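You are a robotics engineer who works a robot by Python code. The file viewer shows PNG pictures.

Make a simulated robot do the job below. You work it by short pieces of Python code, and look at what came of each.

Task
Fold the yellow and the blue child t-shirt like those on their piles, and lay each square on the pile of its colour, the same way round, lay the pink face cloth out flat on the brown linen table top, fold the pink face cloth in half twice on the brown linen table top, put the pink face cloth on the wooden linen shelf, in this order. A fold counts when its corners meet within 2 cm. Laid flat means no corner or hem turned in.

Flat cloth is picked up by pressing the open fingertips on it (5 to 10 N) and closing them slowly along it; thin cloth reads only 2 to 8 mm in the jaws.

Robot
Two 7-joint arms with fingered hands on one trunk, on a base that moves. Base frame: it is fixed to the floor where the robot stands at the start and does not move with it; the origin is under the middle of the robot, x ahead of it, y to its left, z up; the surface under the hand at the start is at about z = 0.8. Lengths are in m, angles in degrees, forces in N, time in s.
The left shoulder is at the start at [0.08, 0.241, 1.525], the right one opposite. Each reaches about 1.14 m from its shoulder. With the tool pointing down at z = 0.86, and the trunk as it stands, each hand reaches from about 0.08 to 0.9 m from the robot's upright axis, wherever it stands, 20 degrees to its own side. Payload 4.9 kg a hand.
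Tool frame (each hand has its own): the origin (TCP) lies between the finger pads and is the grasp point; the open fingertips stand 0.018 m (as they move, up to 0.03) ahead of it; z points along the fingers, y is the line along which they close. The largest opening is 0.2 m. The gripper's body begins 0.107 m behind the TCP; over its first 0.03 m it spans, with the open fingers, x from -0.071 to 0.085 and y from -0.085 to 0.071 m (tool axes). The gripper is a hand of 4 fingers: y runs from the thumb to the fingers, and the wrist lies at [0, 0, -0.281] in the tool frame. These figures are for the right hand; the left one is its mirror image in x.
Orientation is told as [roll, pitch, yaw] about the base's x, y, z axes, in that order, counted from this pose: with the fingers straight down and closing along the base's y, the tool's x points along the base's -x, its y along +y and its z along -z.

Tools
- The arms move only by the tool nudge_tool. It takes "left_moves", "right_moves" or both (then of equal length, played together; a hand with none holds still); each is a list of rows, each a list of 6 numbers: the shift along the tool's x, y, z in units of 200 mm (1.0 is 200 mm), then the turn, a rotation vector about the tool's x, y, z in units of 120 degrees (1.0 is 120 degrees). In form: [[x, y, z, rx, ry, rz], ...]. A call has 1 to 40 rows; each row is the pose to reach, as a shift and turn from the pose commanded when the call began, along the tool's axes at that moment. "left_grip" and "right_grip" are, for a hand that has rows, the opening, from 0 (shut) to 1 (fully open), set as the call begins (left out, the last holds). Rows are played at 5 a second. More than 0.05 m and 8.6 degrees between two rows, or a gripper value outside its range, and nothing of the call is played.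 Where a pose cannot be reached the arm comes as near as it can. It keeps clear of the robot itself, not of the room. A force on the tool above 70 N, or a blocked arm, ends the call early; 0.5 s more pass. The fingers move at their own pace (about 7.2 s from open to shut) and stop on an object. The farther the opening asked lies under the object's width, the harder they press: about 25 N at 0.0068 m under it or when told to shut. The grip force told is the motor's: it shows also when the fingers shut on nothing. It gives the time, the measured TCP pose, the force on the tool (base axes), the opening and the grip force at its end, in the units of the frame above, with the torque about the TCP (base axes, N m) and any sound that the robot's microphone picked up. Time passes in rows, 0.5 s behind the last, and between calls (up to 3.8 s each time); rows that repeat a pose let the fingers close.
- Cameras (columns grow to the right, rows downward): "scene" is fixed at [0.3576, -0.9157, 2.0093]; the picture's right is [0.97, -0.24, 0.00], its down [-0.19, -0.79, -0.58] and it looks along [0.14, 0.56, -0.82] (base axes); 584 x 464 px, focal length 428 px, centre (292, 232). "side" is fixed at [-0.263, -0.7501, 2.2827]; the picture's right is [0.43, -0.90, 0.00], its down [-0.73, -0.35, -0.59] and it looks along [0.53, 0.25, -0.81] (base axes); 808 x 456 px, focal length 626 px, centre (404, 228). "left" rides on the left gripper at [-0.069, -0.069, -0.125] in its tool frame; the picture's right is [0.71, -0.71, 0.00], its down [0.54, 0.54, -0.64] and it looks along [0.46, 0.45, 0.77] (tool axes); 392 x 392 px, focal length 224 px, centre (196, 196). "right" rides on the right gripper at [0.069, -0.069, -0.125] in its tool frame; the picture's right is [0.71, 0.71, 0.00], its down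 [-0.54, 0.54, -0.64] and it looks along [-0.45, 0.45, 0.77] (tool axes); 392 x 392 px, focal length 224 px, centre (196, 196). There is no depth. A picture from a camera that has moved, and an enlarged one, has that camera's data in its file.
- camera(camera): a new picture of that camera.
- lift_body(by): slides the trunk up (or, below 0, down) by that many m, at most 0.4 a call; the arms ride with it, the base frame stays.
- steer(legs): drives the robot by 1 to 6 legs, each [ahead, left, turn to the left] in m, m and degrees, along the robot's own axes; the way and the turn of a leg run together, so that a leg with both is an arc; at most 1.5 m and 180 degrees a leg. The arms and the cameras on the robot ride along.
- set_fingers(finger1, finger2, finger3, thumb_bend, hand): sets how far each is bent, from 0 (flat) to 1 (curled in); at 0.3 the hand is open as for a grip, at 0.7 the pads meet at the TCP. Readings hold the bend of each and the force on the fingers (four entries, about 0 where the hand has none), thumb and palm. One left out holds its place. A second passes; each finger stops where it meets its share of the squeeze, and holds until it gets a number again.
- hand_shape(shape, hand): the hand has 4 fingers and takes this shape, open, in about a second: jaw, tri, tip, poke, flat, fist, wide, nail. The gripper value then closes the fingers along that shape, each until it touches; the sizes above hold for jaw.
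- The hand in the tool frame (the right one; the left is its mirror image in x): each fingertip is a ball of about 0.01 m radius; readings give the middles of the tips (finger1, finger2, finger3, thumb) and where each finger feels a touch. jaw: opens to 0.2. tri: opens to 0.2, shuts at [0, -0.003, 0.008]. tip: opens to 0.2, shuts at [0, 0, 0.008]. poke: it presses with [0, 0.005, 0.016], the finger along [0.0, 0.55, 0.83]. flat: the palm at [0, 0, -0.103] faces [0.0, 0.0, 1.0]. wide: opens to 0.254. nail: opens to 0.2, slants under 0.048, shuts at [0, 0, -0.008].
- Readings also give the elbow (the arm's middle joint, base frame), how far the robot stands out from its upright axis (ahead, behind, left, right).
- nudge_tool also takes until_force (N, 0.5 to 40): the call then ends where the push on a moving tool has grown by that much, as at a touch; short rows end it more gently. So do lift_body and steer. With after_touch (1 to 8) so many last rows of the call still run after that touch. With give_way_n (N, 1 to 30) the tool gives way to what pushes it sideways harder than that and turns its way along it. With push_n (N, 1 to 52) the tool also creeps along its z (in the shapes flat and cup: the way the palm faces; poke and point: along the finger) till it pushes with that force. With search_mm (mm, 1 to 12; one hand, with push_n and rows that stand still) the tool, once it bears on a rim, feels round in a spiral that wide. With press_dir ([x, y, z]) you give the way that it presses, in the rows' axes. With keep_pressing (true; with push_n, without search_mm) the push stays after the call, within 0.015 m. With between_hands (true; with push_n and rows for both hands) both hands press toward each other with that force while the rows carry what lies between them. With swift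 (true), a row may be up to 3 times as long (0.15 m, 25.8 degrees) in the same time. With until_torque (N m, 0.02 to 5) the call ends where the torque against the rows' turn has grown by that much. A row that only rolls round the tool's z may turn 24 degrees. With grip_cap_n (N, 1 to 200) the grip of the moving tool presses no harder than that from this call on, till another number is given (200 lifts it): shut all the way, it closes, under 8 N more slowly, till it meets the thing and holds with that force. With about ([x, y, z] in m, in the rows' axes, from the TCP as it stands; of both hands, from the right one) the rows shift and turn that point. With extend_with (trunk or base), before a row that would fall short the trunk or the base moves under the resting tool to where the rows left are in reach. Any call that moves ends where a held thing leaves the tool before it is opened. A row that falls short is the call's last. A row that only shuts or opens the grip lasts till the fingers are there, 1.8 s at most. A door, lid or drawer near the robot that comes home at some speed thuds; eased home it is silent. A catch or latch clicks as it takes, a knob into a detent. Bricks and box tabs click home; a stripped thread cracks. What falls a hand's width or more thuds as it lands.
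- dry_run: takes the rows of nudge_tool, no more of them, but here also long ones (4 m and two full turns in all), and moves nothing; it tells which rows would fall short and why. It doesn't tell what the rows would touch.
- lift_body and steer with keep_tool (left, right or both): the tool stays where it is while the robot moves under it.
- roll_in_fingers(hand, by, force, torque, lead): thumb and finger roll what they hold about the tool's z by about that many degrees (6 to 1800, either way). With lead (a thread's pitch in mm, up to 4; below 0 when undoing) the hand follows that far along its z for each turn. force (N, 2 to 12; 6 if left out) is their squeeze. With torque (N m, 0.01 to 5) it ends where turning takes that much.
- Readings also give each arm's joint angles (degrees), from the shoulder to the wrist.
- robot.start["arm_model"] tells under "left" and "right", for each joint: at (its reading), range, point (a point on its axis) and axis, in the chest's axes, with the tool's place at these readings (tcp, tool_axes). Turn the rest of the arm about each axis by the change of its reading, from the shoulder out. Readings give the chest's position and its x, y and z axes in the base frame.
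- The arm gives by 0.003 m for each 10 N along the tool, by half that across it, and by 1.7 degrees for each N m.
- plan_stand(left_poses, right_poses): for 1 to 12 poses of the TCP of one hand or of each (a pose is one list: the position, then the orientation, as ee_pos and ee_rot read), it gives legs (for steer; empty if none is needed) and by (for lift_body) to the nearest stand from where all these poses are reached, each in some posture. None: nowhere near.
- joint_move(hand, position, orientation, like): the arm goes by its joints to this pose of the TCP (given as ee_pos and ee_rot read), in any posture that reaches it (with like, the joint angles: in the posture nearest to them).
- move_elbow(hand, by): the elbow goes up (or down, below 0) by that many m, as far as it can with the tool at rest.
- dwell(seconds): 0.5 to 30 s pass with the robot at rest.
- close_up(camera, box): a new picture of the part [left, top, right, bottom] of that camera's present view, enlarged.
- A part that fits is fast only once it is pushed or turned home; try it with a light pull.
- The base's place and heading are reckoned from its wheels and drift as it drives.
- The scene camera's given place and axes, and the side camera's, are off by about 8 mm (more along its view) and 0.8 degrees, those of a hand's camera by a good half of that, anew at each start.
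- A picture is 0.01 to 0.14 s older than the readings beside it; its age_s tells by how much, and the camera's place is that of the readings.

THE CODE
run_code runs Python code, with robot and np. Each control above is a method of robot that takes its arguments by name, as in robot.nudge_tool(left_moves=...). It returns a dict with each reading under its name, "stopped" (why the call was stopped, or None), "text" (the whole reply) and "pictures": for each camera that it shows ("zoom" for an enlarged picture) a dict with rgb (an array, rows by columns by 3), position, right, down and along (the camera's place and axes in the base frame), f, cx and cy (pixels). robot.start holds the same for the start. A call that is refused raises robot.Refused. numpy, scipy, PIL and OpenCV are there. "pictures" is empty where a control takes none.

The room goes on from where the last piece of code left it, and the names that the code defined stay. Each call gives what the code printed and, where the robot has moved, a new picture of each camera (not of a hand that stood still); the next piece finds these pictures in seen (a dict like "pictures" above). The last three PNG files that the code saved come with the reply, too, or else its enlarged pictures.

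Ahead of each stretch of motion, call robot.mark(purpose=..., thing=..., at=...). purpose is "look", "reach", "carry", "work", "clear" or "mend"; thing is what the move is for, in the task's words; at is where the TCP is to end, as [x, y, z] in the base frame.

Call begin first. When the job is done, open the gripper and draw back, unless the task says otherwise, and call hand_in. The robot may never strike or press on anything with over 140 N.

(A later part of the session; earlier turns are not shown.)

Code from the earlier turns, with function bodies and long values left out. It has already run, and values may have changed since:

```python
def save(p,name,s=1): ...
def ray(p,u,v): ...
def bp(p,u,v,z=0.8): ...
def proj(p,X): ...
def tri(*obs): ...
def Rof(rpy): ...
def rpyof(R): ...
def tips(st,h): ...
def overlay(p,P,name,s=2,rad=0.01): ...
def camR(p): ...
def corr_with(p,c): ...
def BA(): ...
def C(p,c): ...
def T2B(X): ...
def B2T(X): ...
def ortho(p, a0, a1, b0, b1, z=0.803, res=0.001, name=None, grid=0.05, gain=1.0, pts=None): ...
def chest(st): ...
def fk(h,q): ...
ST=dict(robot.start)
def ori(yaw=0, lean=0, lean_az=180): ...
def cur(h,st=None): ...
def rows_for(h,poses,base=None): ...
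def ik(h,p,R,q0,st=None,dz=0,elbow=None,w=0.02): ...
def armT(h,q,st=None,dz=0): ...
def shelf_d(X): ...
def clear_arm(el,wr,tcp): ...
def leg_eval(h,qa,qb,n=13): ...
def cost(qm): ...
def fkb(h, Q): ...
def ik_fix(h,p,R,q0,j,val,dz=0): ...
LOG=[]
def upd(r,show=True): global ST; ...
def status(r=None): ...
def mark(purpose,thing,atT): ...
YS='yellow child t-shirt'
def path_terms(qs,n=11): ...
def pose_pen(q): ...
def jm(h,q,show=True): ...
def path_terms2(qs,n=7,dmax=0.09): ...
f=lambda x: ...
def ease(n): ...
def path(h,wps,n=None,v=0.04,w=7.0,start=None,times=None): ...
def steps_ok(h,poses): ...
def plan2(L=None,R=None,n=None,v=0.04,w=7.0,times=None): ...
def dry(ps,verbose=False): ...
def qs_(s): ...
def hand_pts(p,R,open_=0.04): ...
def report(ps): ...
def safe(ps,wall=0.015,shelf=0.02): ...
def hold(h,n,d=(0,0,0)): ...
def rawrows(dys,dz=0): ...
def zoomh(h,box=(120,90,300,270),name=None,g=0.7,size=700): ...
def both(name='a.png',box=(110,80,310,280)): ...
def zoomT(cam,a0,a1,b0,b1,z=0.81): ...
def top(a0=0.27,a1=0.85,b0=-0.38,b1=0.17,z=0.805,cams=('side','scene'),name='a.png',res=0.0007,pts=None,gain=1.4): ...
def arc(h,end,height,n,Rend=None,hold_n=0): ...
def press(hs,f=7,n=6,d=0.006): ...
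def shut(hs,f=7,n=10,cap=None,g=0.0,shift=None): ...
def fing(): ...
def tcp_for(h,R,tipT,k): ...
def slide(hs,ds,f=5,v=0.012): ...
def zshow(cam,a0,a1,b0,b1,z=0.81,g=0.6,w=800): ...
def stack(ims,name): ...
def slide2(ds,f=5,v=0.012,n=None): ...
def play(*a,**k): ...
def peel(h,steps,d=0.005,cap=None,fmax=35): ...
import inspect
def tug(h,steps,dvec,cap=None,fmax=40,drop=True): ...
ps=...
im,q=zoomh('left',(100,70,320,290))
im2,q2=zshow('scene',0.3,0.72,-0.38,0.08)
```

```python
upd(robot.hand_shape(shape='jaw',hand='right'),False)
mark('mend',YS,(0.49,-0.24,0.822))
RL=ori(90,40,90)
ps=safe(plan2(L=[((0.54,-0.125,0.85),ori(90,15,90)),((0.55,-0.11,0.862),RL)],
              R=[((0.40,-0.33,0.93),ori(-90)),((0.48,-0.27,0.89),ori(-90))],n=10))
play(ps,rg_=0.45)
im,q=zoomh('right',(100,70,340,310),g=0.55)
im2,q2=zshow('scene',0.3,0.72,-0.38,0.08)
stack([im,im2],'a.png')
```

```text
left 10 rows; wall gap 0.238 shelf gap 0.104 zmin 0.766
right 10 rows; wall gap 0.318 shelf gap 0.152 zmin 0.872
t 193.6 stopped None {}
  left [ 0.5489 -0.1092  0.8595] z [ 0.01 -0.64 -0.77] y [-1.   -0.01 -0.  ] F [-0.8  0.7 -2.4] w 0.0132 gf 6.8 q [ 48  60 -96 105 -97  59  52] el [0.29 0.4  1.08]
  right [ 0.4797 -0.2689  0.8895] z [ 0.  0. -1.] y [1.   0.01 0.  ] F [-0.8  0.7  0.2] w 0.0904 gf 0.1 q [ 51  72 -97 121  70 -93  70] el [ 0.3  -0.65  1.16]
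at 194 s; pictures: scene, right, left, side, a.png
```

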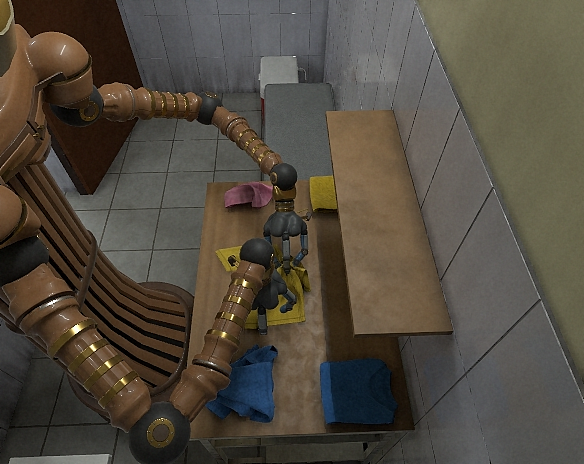

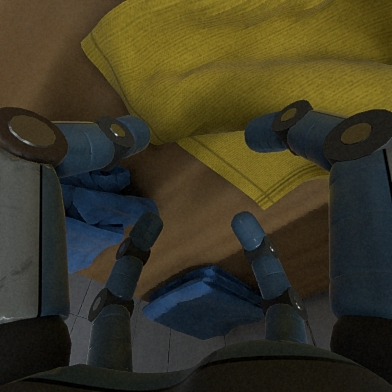

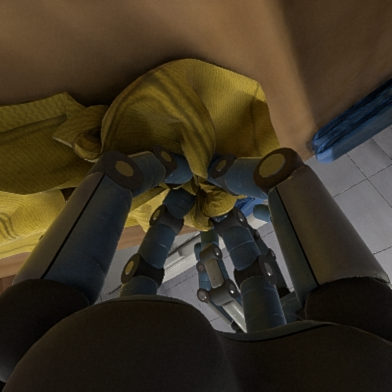

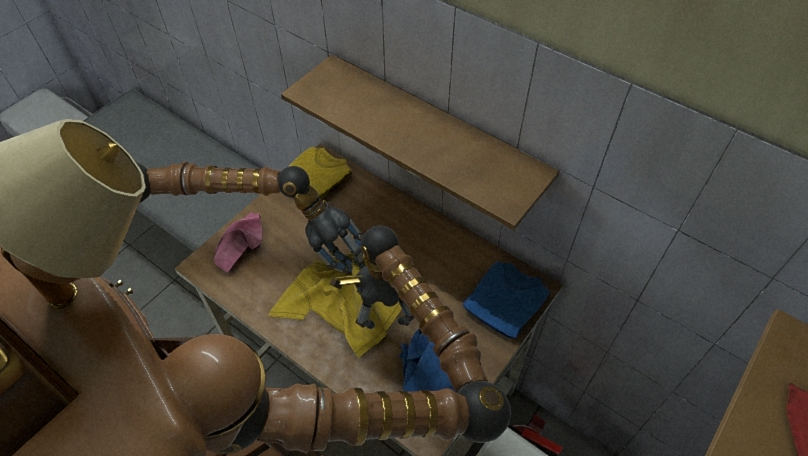

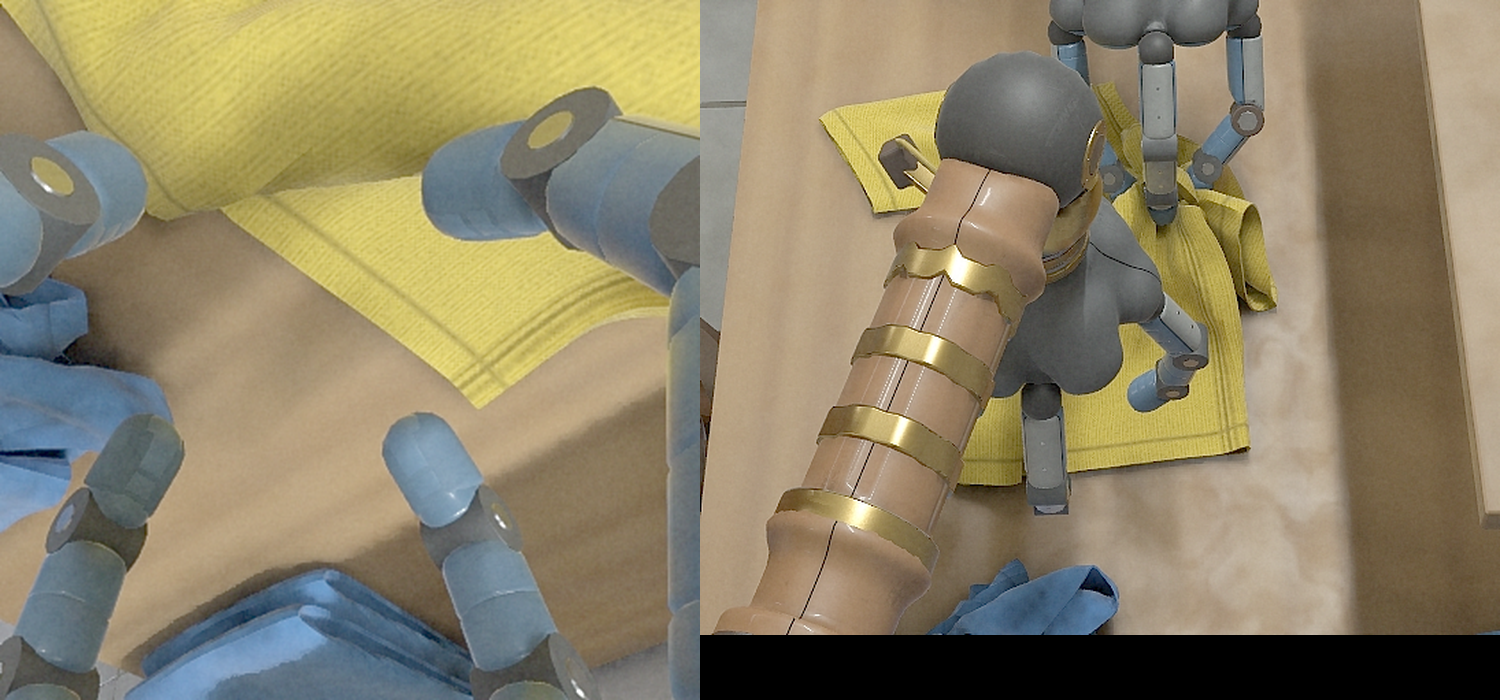

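```python
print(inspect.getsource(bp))
s=q2['rgb'].shape[1]/800
for uv in [(1248-700,450),(960-700,485),(1275-700,308)]:
    print(B2T(bp(q2,(uv[0]*s,uv[1]*s),0.803)).round(3))
```

```text
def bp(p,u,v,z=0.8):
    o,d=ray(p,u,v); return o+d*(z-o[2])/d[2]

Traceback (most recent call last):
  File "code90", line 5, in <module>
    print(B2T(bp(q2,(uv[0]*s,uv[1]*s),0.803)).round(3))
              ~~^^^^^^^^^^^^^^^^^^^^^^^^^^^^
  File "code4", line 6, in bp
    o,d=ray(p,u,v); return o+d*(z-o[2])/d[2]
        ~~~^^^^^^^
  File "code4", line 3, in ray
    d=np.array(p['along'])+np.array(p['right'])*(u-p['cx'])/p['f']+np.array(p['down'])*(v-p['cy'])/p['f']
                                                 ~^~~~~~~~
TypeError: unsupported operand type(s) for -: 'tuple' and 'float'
at 194 s; pictures: none, as the robot has not moved
```

```python
def at(q,uvs,w=800,z=0.803,off=0):
    s=q['rgb'].shape[1]/w
    return np.array([B2T(bp(q,(u-off)*s,v*s,z)) for u,v in uvs]).round(4)
print(at(q2,[(1248,450),(960,485),(1275,308),(1243,330)],off=700))
```

```text
[[ 0.6015 -0.2672  0.803 ]
 [ 0.4204 -0.285   0.803 ]
 [ 0.6246 -0.1667  0.803 ]
 [ 0.6026 -0.1823  0.803 ]]
at 194 s; pictures: none, as the robot has not moved
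```

```python
mark('mend',YS,(0.548,-0.228,0.822))
ps=safe(plan2(R=[((0.535,-0.24,0.87),ori(-55)),((0.548,-0.229,0.832),ori(-45))],n=9))
play(ps,rg_=0.41,grip_cap_n=7)
press(['right'],7,n=7,d=0.009)
shut(['right'],7,n=12,cap=7)
fing()
im,q=zoomh('right',(100,70,320,290),g=0.55)
im2,q2=zshow('side',0.3,0.72,-0.38,0.08)
stack([im,im2],'a.png')
```

```text
right 9 rows; wall gap 0.215 shelf gap 0.098 zmin 0.814
t 195.9 stopped None {}
  left [ 0.549  -0.1089  0.8595] z [ 0.01 -0.64 -0.77] y [-1.   -0.01 -0.  ] F [-0.6  0.4 -1.8] w 0.0132 gf 6.9 q [ 48  60 -96 105 -97  59  52] el [0.29 0.4  1.08]
  right [ 0.5482 -0.2292  0.8321] z [-0.01 -0.   -1.  ] y [ 0.71  0.71 -0.01] F [-0.5 -1.  -0.6] w 0.0816 gf 0.0 q [  41   74 -101  106   71  -85   22] el [ 0.35 -0.59  1.17]
t 197.8 stopped None {}
  left [ 0.5488 -0.109   0.8595] z [ 0.01 -0.64 -0.77] y [-1.   -0.01 -0.  ] F [-0.9  0.4 -2.2] w 0.0131 gf 7.1 q [ 48  60 -96 105 -97  59  52] el [0.29 0.4  1.08]
  right [ 0.5481 -0.2288  0.8212] z [-0. -0. -1.] y [ 0.71  0.71 -0.  ] F [ 0.4 -0.9  6. ] w 0.083 gf 0.0 q [  41   72 -102  105   70  -84   22] el [ 0.35 -0.59  1.16]
t 203.5 stopped None {}
  left [ 0.5488 -0.1095  0.8591] z [ 0.01 -0.64 -0.77] y [-1.   -0.01 -0.  ] F [-0.9 -0.6 -3. ] w 0.0131 gf 7.2 q [ 48  60 -96 105 -97  59  52] el [0.29 0.4  1.08]
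  right [ 0.548  -0.2287  0.8222] z [-0. -0. -1.] y [ 0.71  0.71 -0.  ] F [-0.8 -0.3  6.9] w 0.0032 gf 7.0 q [  41   72 -102  105   70  -84   22] el [ 0.35 -0.59  1.16]
  left ff [0.0, 0.1, 0.0, 0.0, 0.0, 0.1] tips [[-16, 0, 8], [0, 14, 9], [16, 1, 8], [0, -17, 8]]
  right ff [0.0, 0.0, 0.0, 0.0, 0.0, 0.0] tips [[17, 1, 10], [0, 15, 9], [-17, 2, 9], [0, -11, 9]]
at 204 s; pictures: scene, right, side, a.png
```

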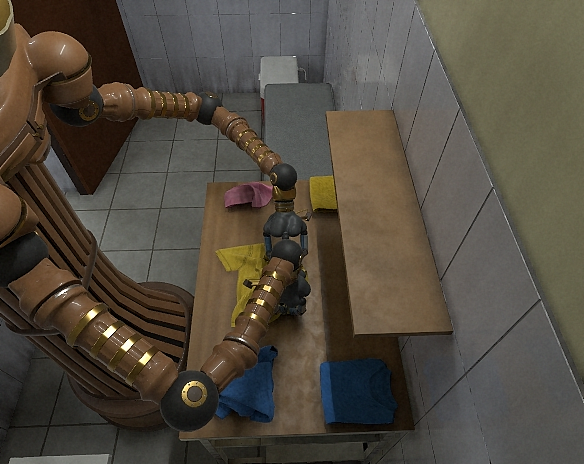

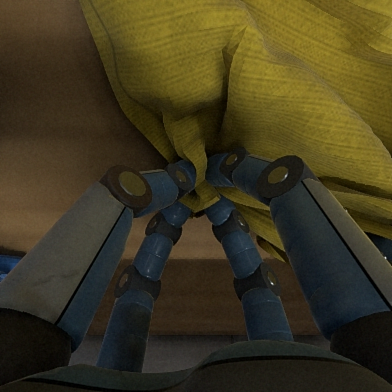

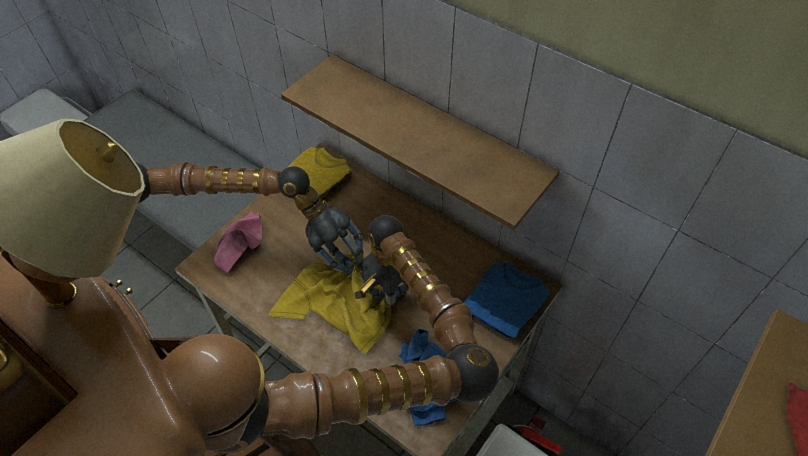

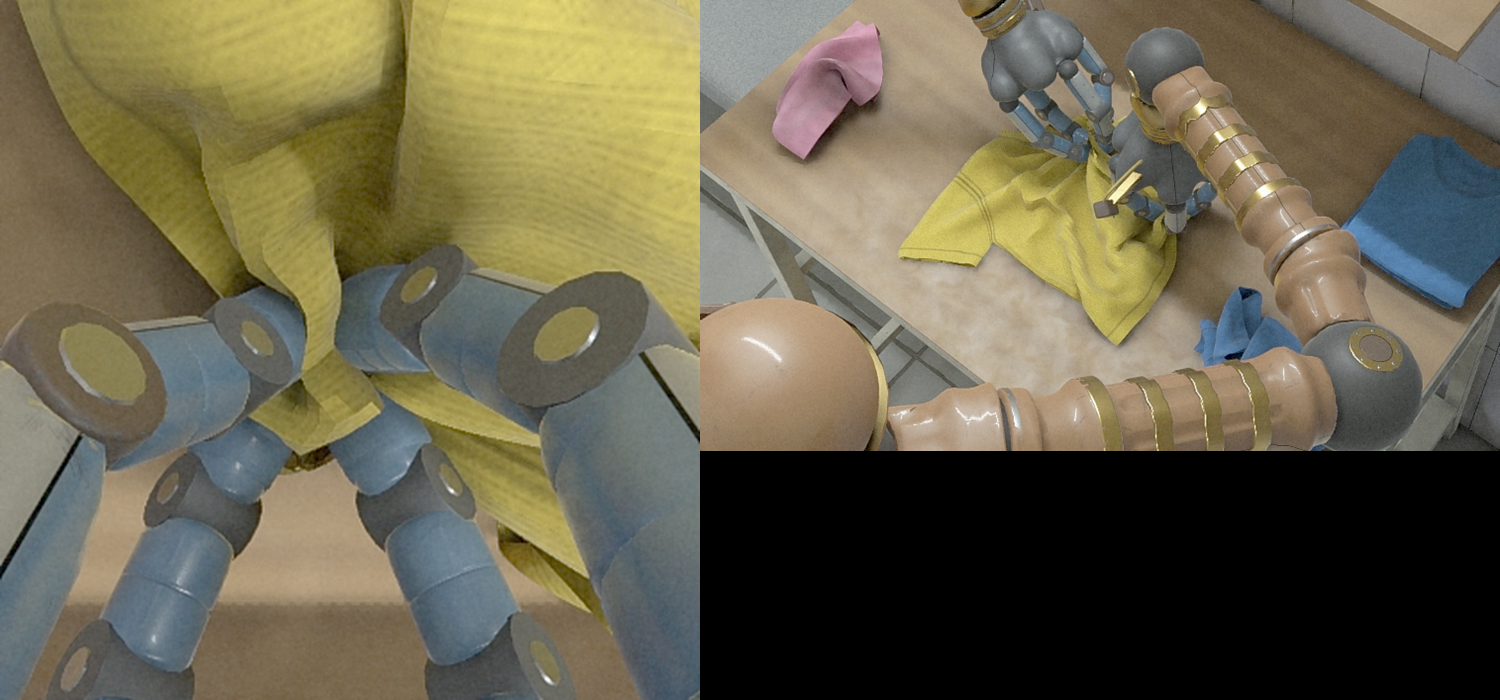

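```python
mark('mend',YS,(0.44,-0.26,1.02))
RL=ori(90,27,90); RR=ori(-45,15,-90)
ps=plan2(L=[((0.53,-0.11,0.90),ori(90,36,90)),((0.45,-0.13,0.975),RL)],
              R=[((0.535,-0.232,0.87),ori(-45,4,-90)),((0.45,-0.255,0.965),RR)],n=10)
safe(ps); play(ps)
def tug2(steps,dL,dR,cap=None,fmax=34,bal=True):
    for i in range(steps):
        kw={'grip_cap_n':cap} if cap else {}
        F_={h:np.linalg.norm(B2T(ST[h+'_wrist_force'])) for h in('left','right')}
        a={}
        for h,d,o in(('left',dL,'right'),('right',dR,'left')):
            k=1.0
            if bal and F_[h]>F_[o]+3: k=max(0.0,1-(F_[h]-F_[o]-1)/6)
            d=cur(h)[1].T@np.array(d,float)*k/0.2
            a[h+'_moves']=[[*map(float,d),0,0,0]]
        r=upd(robot.nudge_tool(**a,**kw),False)
        print(' | '.join('%s %s %s w%.4f g%.0f'%(h[0],cur(h)[0].round(3),B2T(ST[h+'_wrist_force']).round(1),ST[h+'_gripper_width'],ST[h+'_finger_force']) for h in('left','right')),r['stopped'])
        G={h:np.linalg.norm(B2T(ST[h+'_wrist_force'])) for h in('left','right')}
        if r['stopped'] or max(G.values())>fmax or any(F_[h]>9 and G[h]<0.5*F_[h] for h in G): break
tug2(8,(0,0.002,0.012),(0,0,0.012),cap=25,fmax=8)
im,q=zshow('scene',0.25,0.62,-0.38,0.08,z=0.85)
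im2,q2=zshow('side',0.25,0.62,-0.38,0.08,z=0.85)
stack([im,im2],'a.png')
```

```text
left 10 rows; wall gap 0.243 shelf gap 0.111 zmin 0.774
right 10 rows; wall gap 0.217 shelf gap 0.098 zmin 0.815
t 206.1 stopped None {}
  left [ 0.4512 -0.1303  0.9755] z [-0.01 -0.46 -0.89] y [-1.    0.01  0.  ] F [-1.5  0.6 -1.7] w 0.0131 gf 6.8 q [  42   74  -91  125 -100   72   81] el [0.35 0.4  1.18]
  right [ 0.4502 -0.2561  0.9623] z [-0.    0.26 -0.97] y [0.71 0.68 0.18] F [-1.2  1.7  0.5] w 0.003 gf 7.4 q [ 60  74 -91 128  82 -85  23] el [ 0.25 -0.69  1.18]
l [ 0.45  -0.129  0.988] [ 0.8  0.7 -2.8] w0.0130 g25 | r [ 0.449 -0.256  0.974] [-1.7  1.7 -0.1] w0.0032 g25 None
l [ 0.451 -0.127  1.   ] [-1.2  0.7 -2.3] w0.0130 g25 | r [ 0.45  -0.256  0.986] [-1.6  0.7 -1.4] w0.0034 g25 None
l [ 0.451 -0.124  1.012] [-0.8 -0.7 -2.6] w0.0130 g25 | r [ 0.45  -0.256  0.998] [-1.9  0.6 -0.8] w0.0034 g25 None
l [ 0.45  -0.122  1.024] [-0.9 -1.8 -4.4] w0.0130 g25 | r [ 0.449 -0.256  1.01 ] [-1.2 -0.1 -2.9] w0.0034 g24 None
l [ 0.45  -0.121  1.035] [-1.5 -1.1 -4.4] w0.0130 g25 | r [ 0.45  -0.256  1.021] [-0.8  0.5 -6. ] w0.0034 g26 None
l [ 0.451 -0.119  1.046] [-3.  -2.  -7.3] w0.0128 g25 | r [ 0.45  -0.256  1.032] [-1.8  1.3 -9. ] w0.0034 g25 None
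at 211 s; pictures: scene, right, left, side, a.png
```

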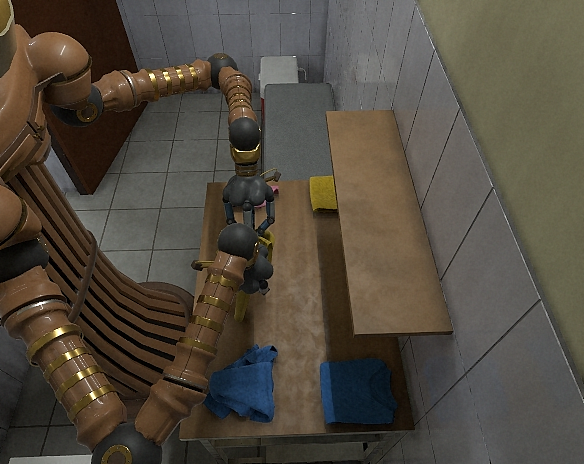

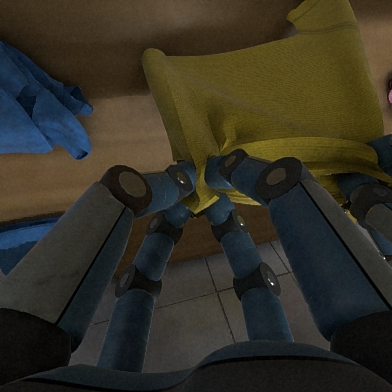

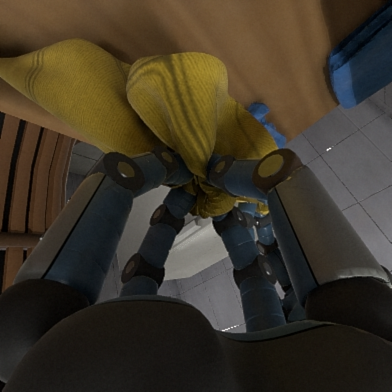

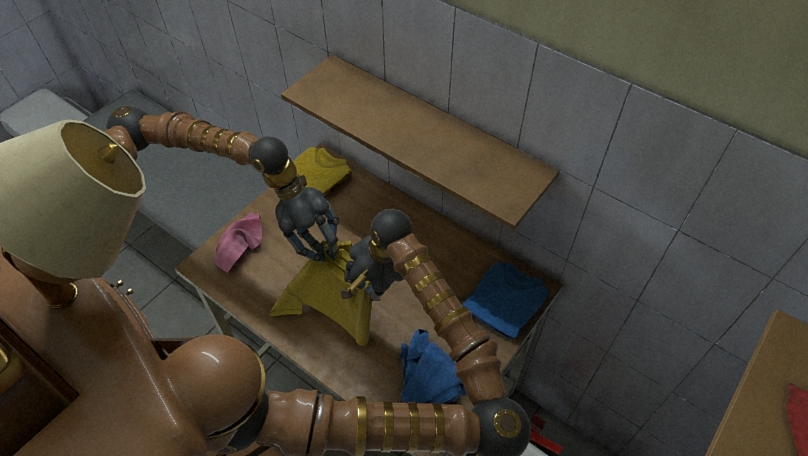

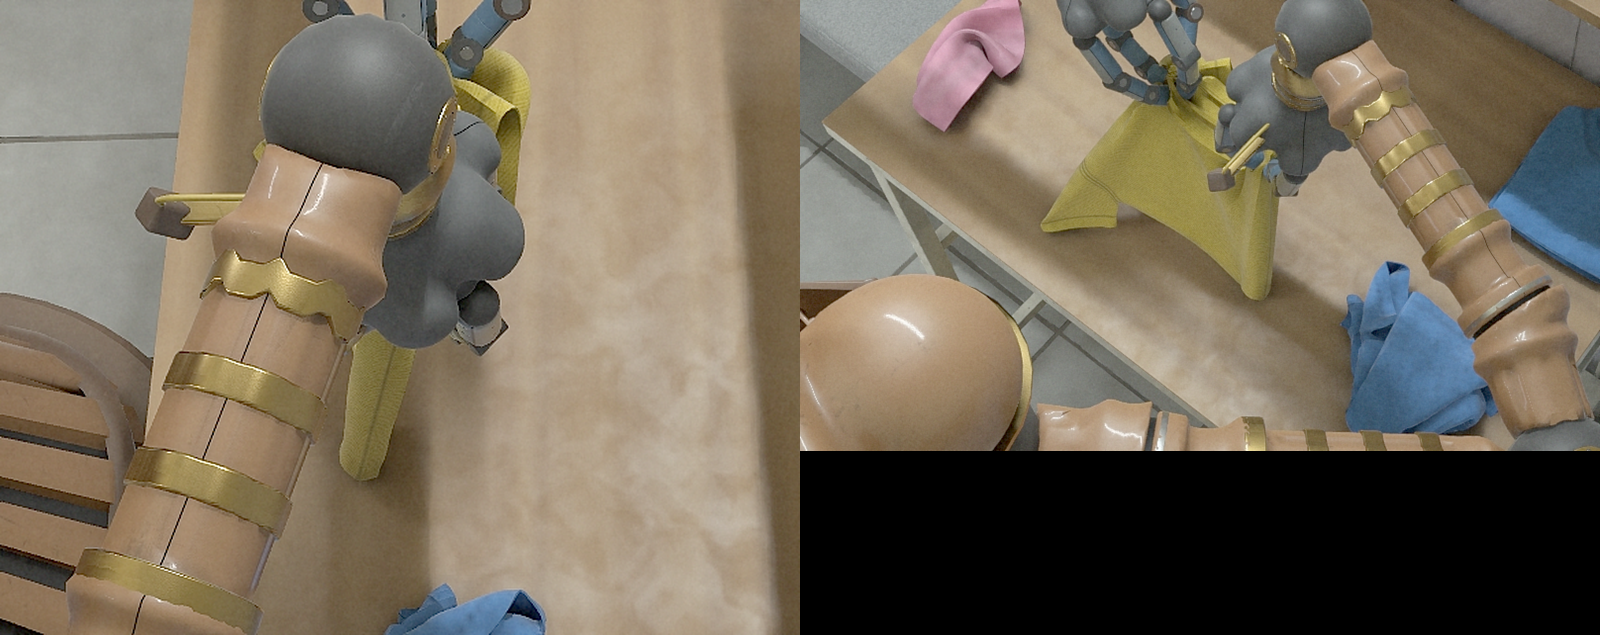

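```python
tug2(9,(0,0.001,0.007),(0,0,0.007),fmax=30)
im,q=zshow('side',0.28,0.5,-0.33,0.05,z=0.81)
im2,q2=zoomh('right',(100,0,392,220),g=0.55)
stack([im,im2],'a.png')
```

```text
l [ 0.451 -0.117  1.054] [-2.7 -1.8 -6.9] w0.0128 g25 | r [ 0.449 -0.256  1.038] [ -1.7   2.1 -11.8] w0.0032 g26 None
l [ 0.451 -0.117  1.06 ] [-2.1 -2.5 -8.9] w0.0128 g25 | r [ 0.449 -0.256  1.041] [ -2.    3.1 -12.4] w0.0032 g24 None
l [ 0.45  -0.116  1.066] [ -2.8  -1.7 -10.9] w0.0127 g25 | r [ 0.449 -0.255  1.045] [ -2.5   4.3 -13.8] w0.0032 g24 None
l [ 0.45  -0.116  1.073] [ -4.9  -3.  -13.7] w0.0127 g25 | r [ 0.449 -0.255  1.048] [ -3.6   4.4 -14.4] w0.0032 g25 None
l [ 0.45  -0.114  1.079] [ -4.2  -3.9 -14.4] w0.0126 g25 | r [ 0.448 -0.254  1.054] [ -4.6   4.7 -17.9] w0.0032 g25 None
l [ 0.45  -0.114  1.085] [ -5.1  -5.1 -16.1] w0.0125 g25 | r [ 0.448 -0.254  1.058] [ -5.7   4.4 -19.2] w0.0031 g25 None
l [ 0.449 -0.113  1.091] [ -5.4  -5.2 -19. ] w0.0124 g25 | r [ 0.449 -0.254  1.066] [ -4.2   4.6 -14.7] w0.0030 g26 None
l [ 0.449 -0.113  1.094] [ -5.   -4.2 -18.1] w0.0124 g25 | r [ 0.448 -0.254  1.072] [ -4.5   3.6 -16.1] w0.0030 g25 None
l [ 0.45  -0.112  1.1  ] [ -4.9  -5.4 -18.7] w0.0120 g25 | r [ 0.449 -0.254  1.078] [ -5.8   5.6 -20.4] w0.0030 g25 None
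at 219 s; pictures: scene, right, left, side, a.png
```

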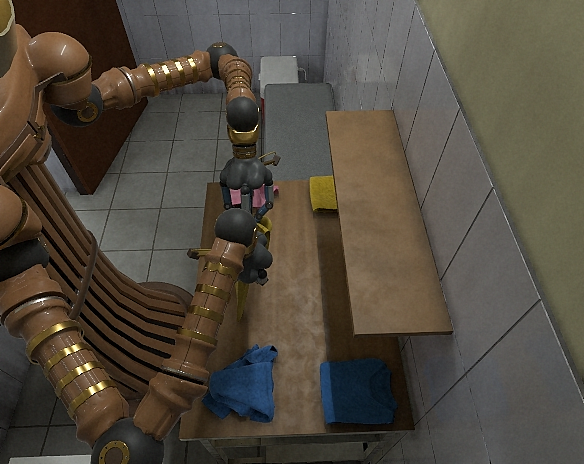

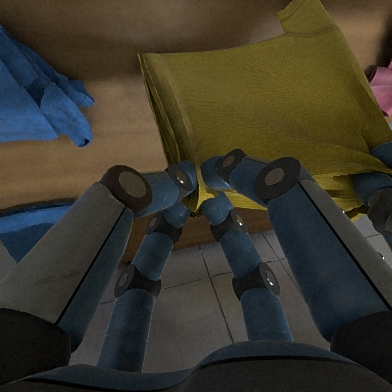

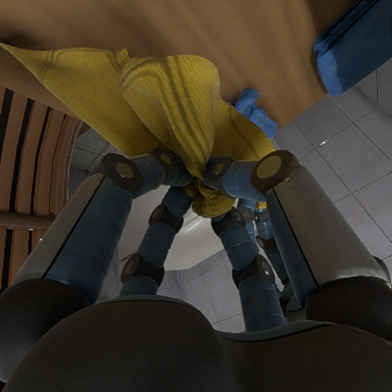

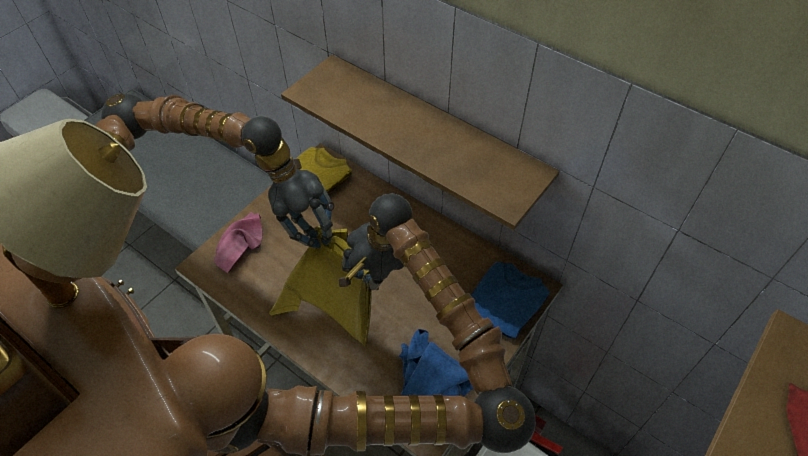

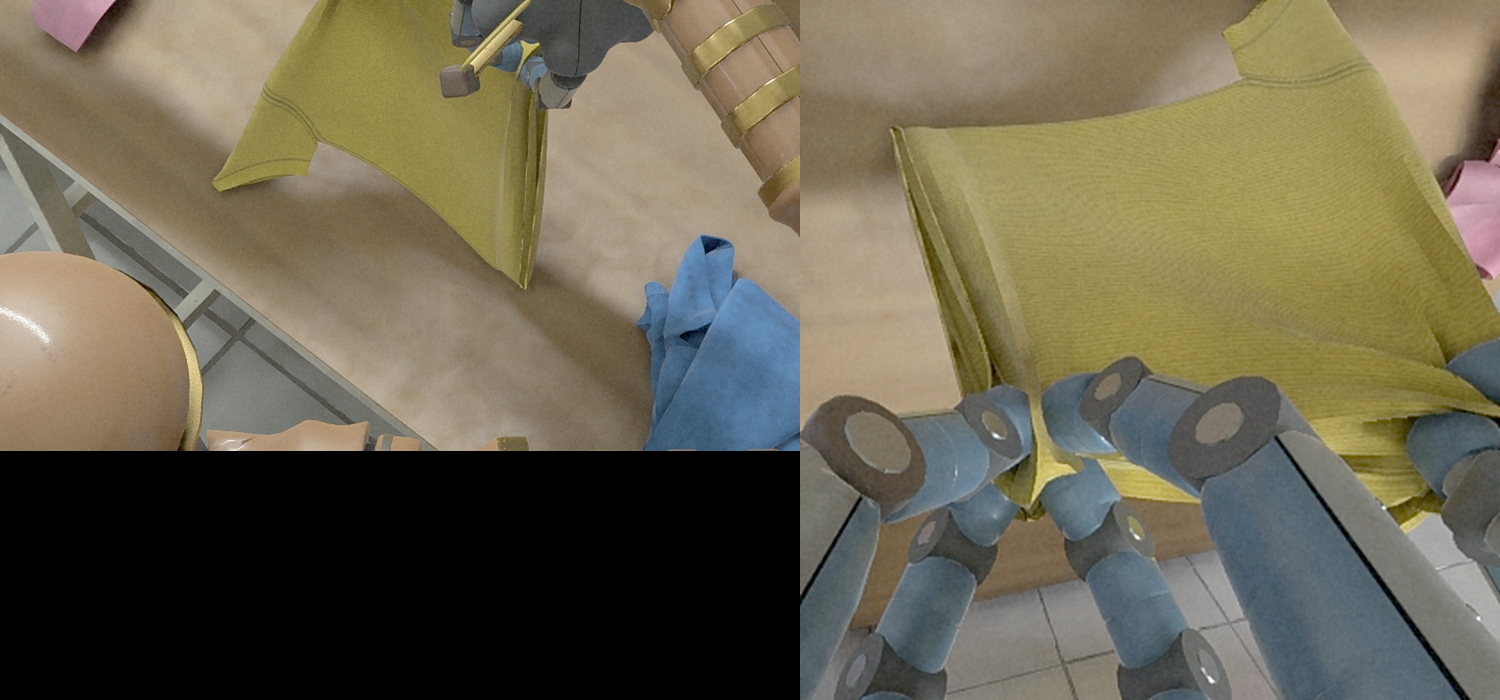

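```python
im1,qa=zoomh('right',(118,36,184,102),g=0.55,size=600)
im2,qb=zshow('side',0.38,0.44,-0.29,-0.22,z=0.81,w=600)
im3,qc=zshow('side',0.29,0.36,-0.06,0.03,z=0.81,w=600)
im4,qd=zshow('scene',0.36,0.46,-0.30,-0.20,z=0.81,w=500)
stack([im1,im2],'a.png'); stack([im3,im4],'b.png')
```

```text
at 220 s; pictures: a.png, b.png
```

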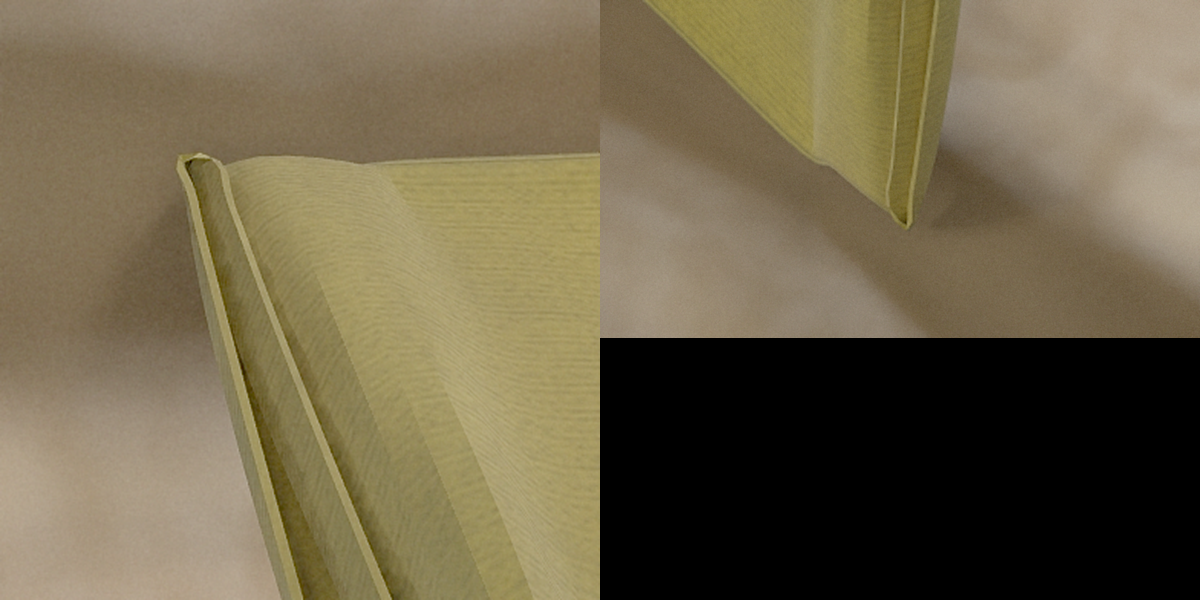

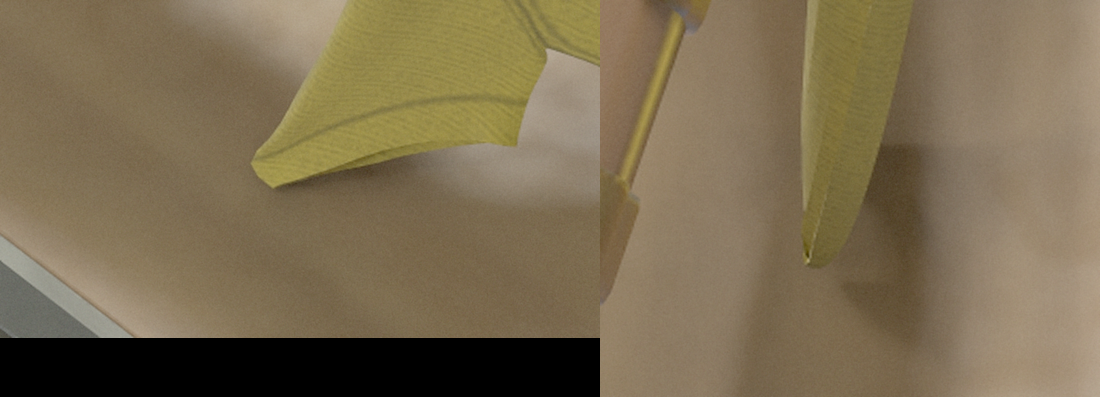

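```python
tug2(7,(-0.001,0.001,0.009),(-0.001,0,0.009),fmax=33)
im,q=zshow('side',0.28,0.5,-0.33,0.05,z=0.81)
im2,q2=zoomh('right',(100,0,392,220),g=0.55)
stack([im,im2],'a.png')
```

```text
l [ 0.448 -0.11   1.11 ] [ -5.4  -4.4 -18.3] w0.0119 g25 | r [ 0.446 -0.253  1.085] [ -6.2   5.5 -24.7] w0.0028 g25 None
l [ 0.448 -0.11   1.118] [ -6.1  -5.8 -20.5] w0.0118 g25 | r [ 0.447 -0.254  1.086] [ -6.3   6.6 -24.2] w0.0028 g25 None
l [ 0.446 -0.109  1.127] [ -4.1  -4.7 -22.3] w0.0118 g25 | r [ 0.447 -0.254  1.095] [ -2.9   5.6 -15.2] w0.0028 g26 None
l [ 0.447 -0.109  1.127] [ -5.4  -3.6 -21.7] w0.0118 g25 | r [ 0.446 -0.253  1.102] [ -3.6   4.8 -20.1] w0.0028 g25 None
l [ 0.445 -0.108  1.135] [ -6.5  -5.8 -24.6] w0.0118 g25 | r [ 0.445 -0.253  1.109] [ -3.6   5.5 -24.8] w0.0028 g25 None
l [ 0.444 -0.107  1.142] [ -7.7  -6.1 -30.1] w0.0115 g24 | r [ 0.444 -0.254  1.116] [ -4.7   5.8 -29.4] w0.0026 g25 None
l [ 0.443 -0.106  1.15 ] [ -7.9  -6.8 -34.3] w0.0112 g25 | r [ 0.443 -0.254  1.125] [ -5.5   6.4 -30.6] w0.0025 g25 None
at 224 s; pictures: scene, right, left, side, a.png
```

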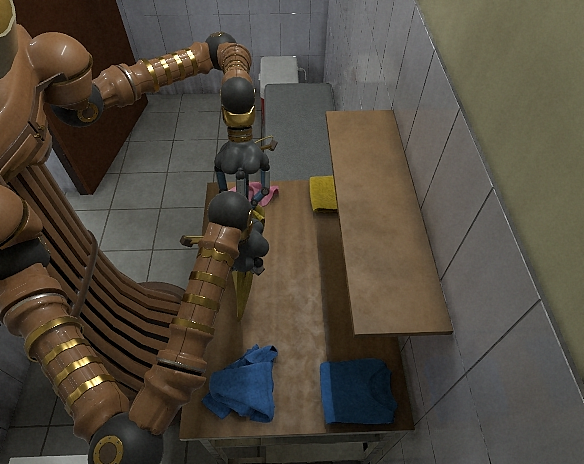

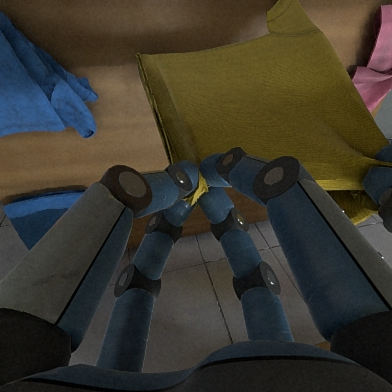

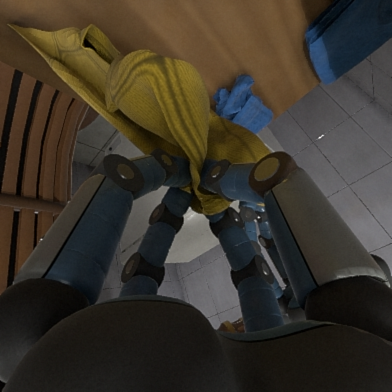

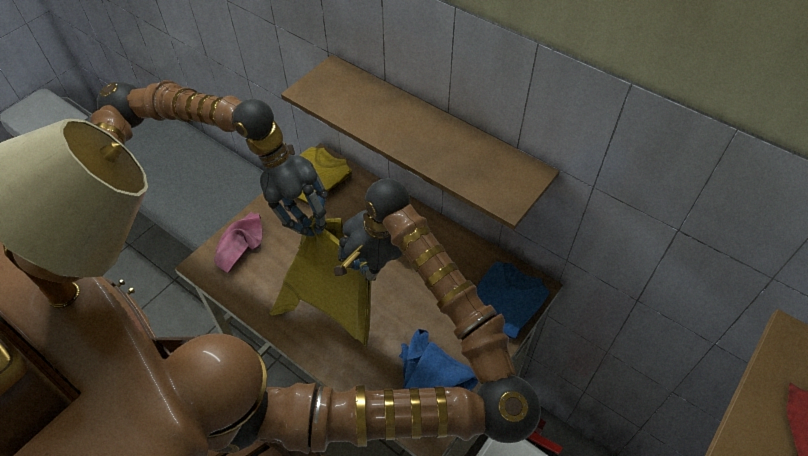

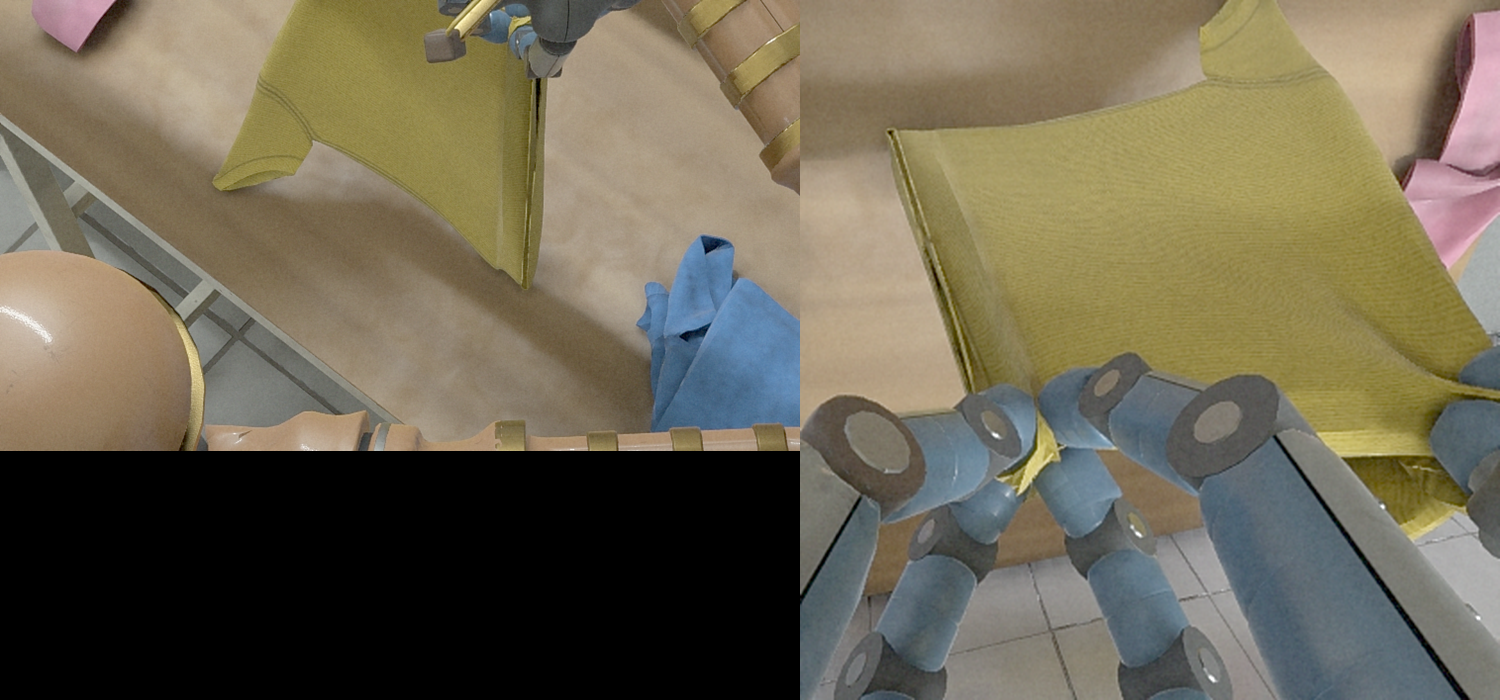

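```python
qa=zoomT('side',0.28,0.36,-0.05,0.03,0.81); qb=zoomT('side',0.38,0.44,-0.29,-0.22,0.81); qc=zoomT('scene',0.36,0.46,-0.30,-0.20,0.81)
ims=[ortho(qa,0.28,0.36,-0.05,0.03,z=0.8,res=0.0002,grid=0.01,gain=1.5),ortho(qb,0.37,0.45,-0.30,-0.22,z=0.8,res=0.0002,grid=0.01,gain=1.5),ortho(qc,0.37,0.45,-0.30,-0.22,z=0.8,res=0.0002,grid=0.01,gain=1.5)]
stack(ims,'a.png')
mark('mend',YS,(0.44,-0.254,1.065))
play({'left':hold('left',4,(0,-0.006,-0.06)),'right':hold('right',4,(0,0,-0.06))},check=False)
print([k for k in ST if not k.startswith(('left','right'))])
print({k:ST[k] for k in ST if not k.startswith(('left','right'))})
for i,l in enumerate(LOG[:22]):
    if 'left_ee_pos' in l: print(i,l.get('time'),B2T(l['left_ee_pos']).round(4),l['left_gripper_width'],l['left_finger_force'],B2T(l['left_wrist_force']).round(1),'|',B2T(l['right_ee_pos']).round(4),l['right_gripper_width'],l['right_finger_force'],B2T(l['right_wrist_force']).round(1),l['stopped'])
```

```text
29],
        [66, 46, 30],
        [64, 47, 30]],

       [[77, 75, 77],
        [75, 73, 76],
        [80, 77, 80],
        ...,
        [66, 44, 30],
        [64, 42, 27],
        [67, 47, 30]],

       ...,

       [[22, 22, 22],
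        [23, 24, 23],
        [23, 23, 23],
        ...,
        [35, 35, 32],
        [36, 37, 32],
        [37, 34, 31]],

       [[20, 22, 22],
        [23, 26, 26],
        [25, 25, 27],
        ...,
        [39, 39, 35],
        [37, 37, 30],
        [37, 35, 31]],

       [[21, 26, 25],
        [20, 25, 25],
        [24, 26, 27],
        ...,
        [37, 38, 35],
        [39, 39, 34],
        [34, 35, 29]]], shape=(392, 392, 3), dtype=uint8)}, 'left': {'position': array([ 0.6569, -0.043 ,  1.5384]), 'right': array([-0.7063, -0.7079,  0.0007]), 'down': array([-0.5418,  0.5411,  0.6432]), 'along': array([-0.4557,  0.4539, -0.7658]), 'f': 223.5, 'cx': 196.0, 'cy': 196.0, 'age_s': 0.112, 'rgb': array([[[88, 86, 85],
        [97, 95, 93],
        [97, 94, 94],
        ...,
        [75, 56, 33],
        [73, 54, 30],
        [77, 56, 33]],

       [[96, 93, 92],
        [98, 95, 94],
        [96, 93, 92],
        ...,
        [76, 58, 35],
        [76, 56, 32],
        [75, 56, 32]],

       [[97, 93, 93],
        [98, 94, 94],
        [96, 93, 92],
        ...,
        [76, 57, 35],
        [76, 56, 33],
        [74, 54, 32]],

       ...,

       [[ 2,  2,  0],
        [ 7,  7,  4],
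        [38, 38, 34],
        ...,
        [34, 33, 31],
        [34, 33, 31],
        [32, 32, 29]],

       [[ 0,  0,  0],
        [21, 21, 18],
        [56, 55, 53],
        ...,
        [34, 34, 31],
        [35, 36, 34],
        [33, 32, 31]],

       [[ 2,  2,  0],
        [38, 37, 35],
        [66, 65, 62],
        ...,
        [34, 34, 31],
        [34, 34, 31],
        [36, 36, 34]]], shape=(392, 392, 3), dtype=uint8)}, 'side': {'position': array([-0.263 , -0.7501,  2.2827]), 'right': array([ 0.4333, -0.9013,  0.    ]), 'down': array([-0.7289, -0.3504, -0.5881]), 'along': array([ 0.53  ,  0.2548, -0.8088]), 'f': 626.4, 'cx': 404.0, 'cy': 228.0, 'age_s': 0.104, 'rgb': array([[[ 76,  77,  51],
        [ 70,  71,  47],
        [ 67,  65,  44],
        ...,
        [ 90,  86,  68],
        [ 88,  87,  66],
        [ 78,  78,  58]],

       [[ 76,  75,  54],
        [ 73,  70,  51],
        [ 73,  70,  50],
        ...,
        [ 86,  87,  65],
        [ 83,  81,  63],
        [ 81,  79,  62]],

       [[ 73,  70,  49],
        [ 73,  67,  49],
        [ 73,  68,  50],
        ...,
        [ 86,  87,  66],
        [ 84,  83,  65],
        [ 83,  81,  61]],

       ...,

       [[ 95,  94,  91],
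        [ 89,  93,  88],
        [ 93,  96,  91],
        ...,
        [100,  39,  37],
        [ 99,  37,  33],
        [ 98,  38,  31]],

       [[ 97,  98,  96],
        [ 91,  96,  92],
        [ 93,  97,  92],
        ...,
        [ 97,  38,  36],
        [ 93,  33,  30],
        [ 94,  35,  30]],

       [[ 98, 102,  99],
        [ 96, 103,  98],
        [ 93,  99,  92],
        ...,
        [ 94,  35,  30],
        [ 97,  40,  32],
        [ 99,  40,  37]]], shape=(456, 808, 3), dtype=uint8)}}, 'arm_model': {'left': {'at': [29.26, 99.92, -75.34, 108.44, -75.98, 100.47, -8.27], 'range': [[-107.0, 107.0], [-66.0, 124.0], [-147.0, 147.0], [2.0, 147.0], [-164.0, 164.0], [-115.0, 115.0], [-172.0, 172.0]], 'point': [[0.0719, 0.2403, 0.1109], [0.0725, 0.2404, 0.0006], [0.1877, 0.305, 0.0243], [0.4744, 0.4199, 0.09], [0.5322, 0.2989, 0.1243], [0.5715, 0.0257, 0.1755], [0.5721, 0.0257, 0.1055]], 'axis': [[-0.0049, -0.0004, 1.0], [0.4888, -0.8724, 0.0021], [-0.8585, -0.4814, -0.1767], [0.2738, -0.139, -0.9517], [-0.1398, 0.9732, -0.1824], [0.9896, 0.1438, 0.009], [-0.009, -0.0007, 1.0]], 'slides': [False, False, False, False, False, False, False], 'tcp': [0.574, 0.0259, -0.1052], 'tool_axes': [[-1.0, 0.0, -0.009], [0.0, 1.0, 0.0007], [0.009, 0.0007, -1.0]]}, 'right': {'at': [-37.69, 105.45, 71.45, 115.75, 68.04, 99.24, 7.67], 'range': [[-107.0, 107.0], [-66.0, 124.0], [-147.0, 147.0], [2.0, 147.0], [-164.0, 164.0], [-115.0, 115.0], [-172.0, 172.0]], 'point': [[0.0719, -0.2415, 0.1107], [0.0725, -0.2415, 0.0004], [0.1746, -0.1624, 0.0367], [0.4341, -0.0112, 0.1341], [0.4888, -0.1329, 0.171], [0.5252, -0.4076, 0.2161], [0.5258, -0.4075, 0.1461]], 'axis': [[0.0049, 0.0004, -1.0], [0.6114, -0.7913, 0.0027], [0.7614, 0.5892, 0.2704], [0.3989, -0.097, -0.9119], [0.1295, -0.9785,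 0.1608], [0.9911, 0.1327, 0.0093], [0.0092, 0.001, -1.0]], 'slides': [False, False, False, False, False, False, False], 'tcp': [0.5278, -0.4073, -0.0646], 'tool_axes': [[-1.0, 0.0007, -0.0092], [0.0007, 1.0, 0.001], [0.0092, 0.001, -1.0]]}}, 'stopped in row 6 (left hand)': 'the held thing left the tool; the commanded pose is now the measured one', 'stopped in row 7 (left hand)': 'the held thing left the tool; the commanded pose is now the measured one', 'stopped in row 5 (right hand)': 'the held thing left the tool; the commanded pose is now the measured one', 'stopped in row 2 (right hand)': 'the held thing left the tool; the commanded pose is now the measured one', 'stopped in row 1 (right hand)': 'the held thing left the tool; the commanded pose is now the measured one'}
0 None [ 0.5071 -0.0774  1.4147] 0.1999 0.2 [-1.6 -1.3 -1.3] | [ 0.4606 -0.511   1.4549] 0.1999 0.1 [-0.7 -0.6  1. ] None
1 None [ 0.5087 -0.0739  1.4139] 0.1999 0.1 [-0.6  0.2  0.5] | [ 0.4614 -0.5079  1.4555] 0.1999 0.0 [-2.5  0.5  0.9] None
2 None [ 0.5091 -0.0739  1.4138] 0.1999 0.0 [-0.7  0.1  0.6] | [ 0.4619 -0.5078  1.4553] 0.1999 0.1 [-2.4  0.5  0.9] None
3 None [ 0.5092 -0.0739  1.4137] 0.1996 0.1 [-0.6  0.2  0.6] | [ 0.462  -0.5077  1.4553] 0.1999 0.0 [-2.4  0.4  1. ] None
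4 None [0.4193 0.0997 1.1609] 0.0425 5.2 [-0.1 -0.1  0. ] | [ 0.4623 -0.5071  1.4554] 0.1996 0.1 [-2.1 -0.6  1.1] None
5 None [0.4194 0.0999 1.1608] 0.0402 0.2 [-0.7 -0.   0. ] | [ 0.4404 -0.6326  1.4826] 0.1996 0.1 [ 0.2  0.5 -2.1] None
6 None [0.4193 0.0998 1.1608] 0.0402 0.0 [-1.1 -0.4 -0.8] | [ 0.4855 -0.6281  1.5463] 0.1996 0.1 [-1.  -3.5 -2.6] None
7 None [0.4193 0.0998 1.1608] 0.0402 0.1 [-0.9 -0.8 -0.1] | [ 0.6808 -0.5351  1.555 ] 0.0451 4.7 [-3.1 -4.6 -4.1] None
8 None [0.4193 0.0992 1.161 ] 0.0402 0.0 [ 0.1 -1.  -0.2] | [ 0.6805 -0.5353  1.5543] 0.0406 0.0 [-3.4 -2.6 -3.6] None
9 None [0.4193 0.0997 1.1609] 0.0402 0.1 [-0.2 -0.9 -0.2] | [ 0.6474 -0.2061  1.3861] 0.0406 0.1 [-2.3 -1.6 -1.7] None
10 None [0.4192 0.0989 1.161 ] 0.0402 0.0 [-0.1 -0.4 -0.1] | [ 0.4492 -0.2984  1.17  ] 0.0406 0.0 [0.6 1.2 0.1] None
11 None [0.4189 0.0987 0.9419] 0.0402 0.0 [-0.5  0.2 -0.7] | [ 0.4494 -0.2981  0.9505] 0.0406 0.1 [-2.3 -0.3 -0.7] None
12 None [ 0.3415 -0.0275  0.8289] 0.0402 0.2 [ 0.4 -0.  -0.9] | [ 0.4113 -0.2663  0.8288] 0.0406 0.1 [-1.3 -1.   0.9] None
13 None [ 0.3417 -0.0277  0.8198] 0.0398 0.1 [-0.3 -0.5  7.9] | [ 0.4108 -0.2665  0.8205] 0.041 0.0 [-1.4 -0.7  5.1] None
14 None [ 0.3414 -0.0272  0.8201] 0.0094 25.4 [-1.9  1.7  5.6] | [ 0.4105 -0.2501  0.8206] 0.0002 24.8 [-0.8 -1.8  6.4] None
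15 None [ 0.4047 -0.026   0.8961] 0.0011 0.0 [-0.9  0.2 -0.7] | [ 0.4323 -0.2501  0.8562] 0.0 24.9 [-0.9  0.7  1.1] stopped in row 6 (left hand): the held thing left the tool; the commanded pose is now the measured one
16 None [ 0.4041 -0.0266  0.8963] 0.0 3.3 [-1.   0.5 -1.5] | [ 0.4245 -0.2508  0.8902] 0.0024 0.1 [-1.4  0.  -1.4] None
17 None [ 0.4042 -0.0265  0.8963] 0.0 2.7 [-1.   0.6 -1.5] | [ 0.4246 -0.2509  0.8899] 0.189 0.1 [-1.4  0.  -1.3] None
18 None [ 0.4042 -0.0265  0.8964] 0.1948 0.1 [-1.   0.6 -1.5] | [ 0.4247 -0.2509  0.8899] 0.1997 0.2 [-1.4  0.  -1.4] None
19 None [ 0.3517 -0.0274  0.8275] 0.0484 0.1 [-0.7  0.3  1.4] | [ 0.4235 -0.2513  0.828 ] 0.044 0.0 [-1.4 -1.2  1.1] None
20 None [ 0.3516 -0.0278  0.8203] 0.0482 0.0 [-0.6  0.4  7. ] | [ 0.4231 -0.2518  0.8212] 0.0443 0.1 [-2.2 -1.7  7.8] None
21 None [ 0.3516 -0.0279  0.8218] 0.012 7.5 [-1.2  0.6  6.3] | [ 0.4231 -0.2514  0.8223] 0.0055 7.3 [-4.9 -1.9  5. ] None
at 226 s; pictures: scene, right, left, side, a.png
```

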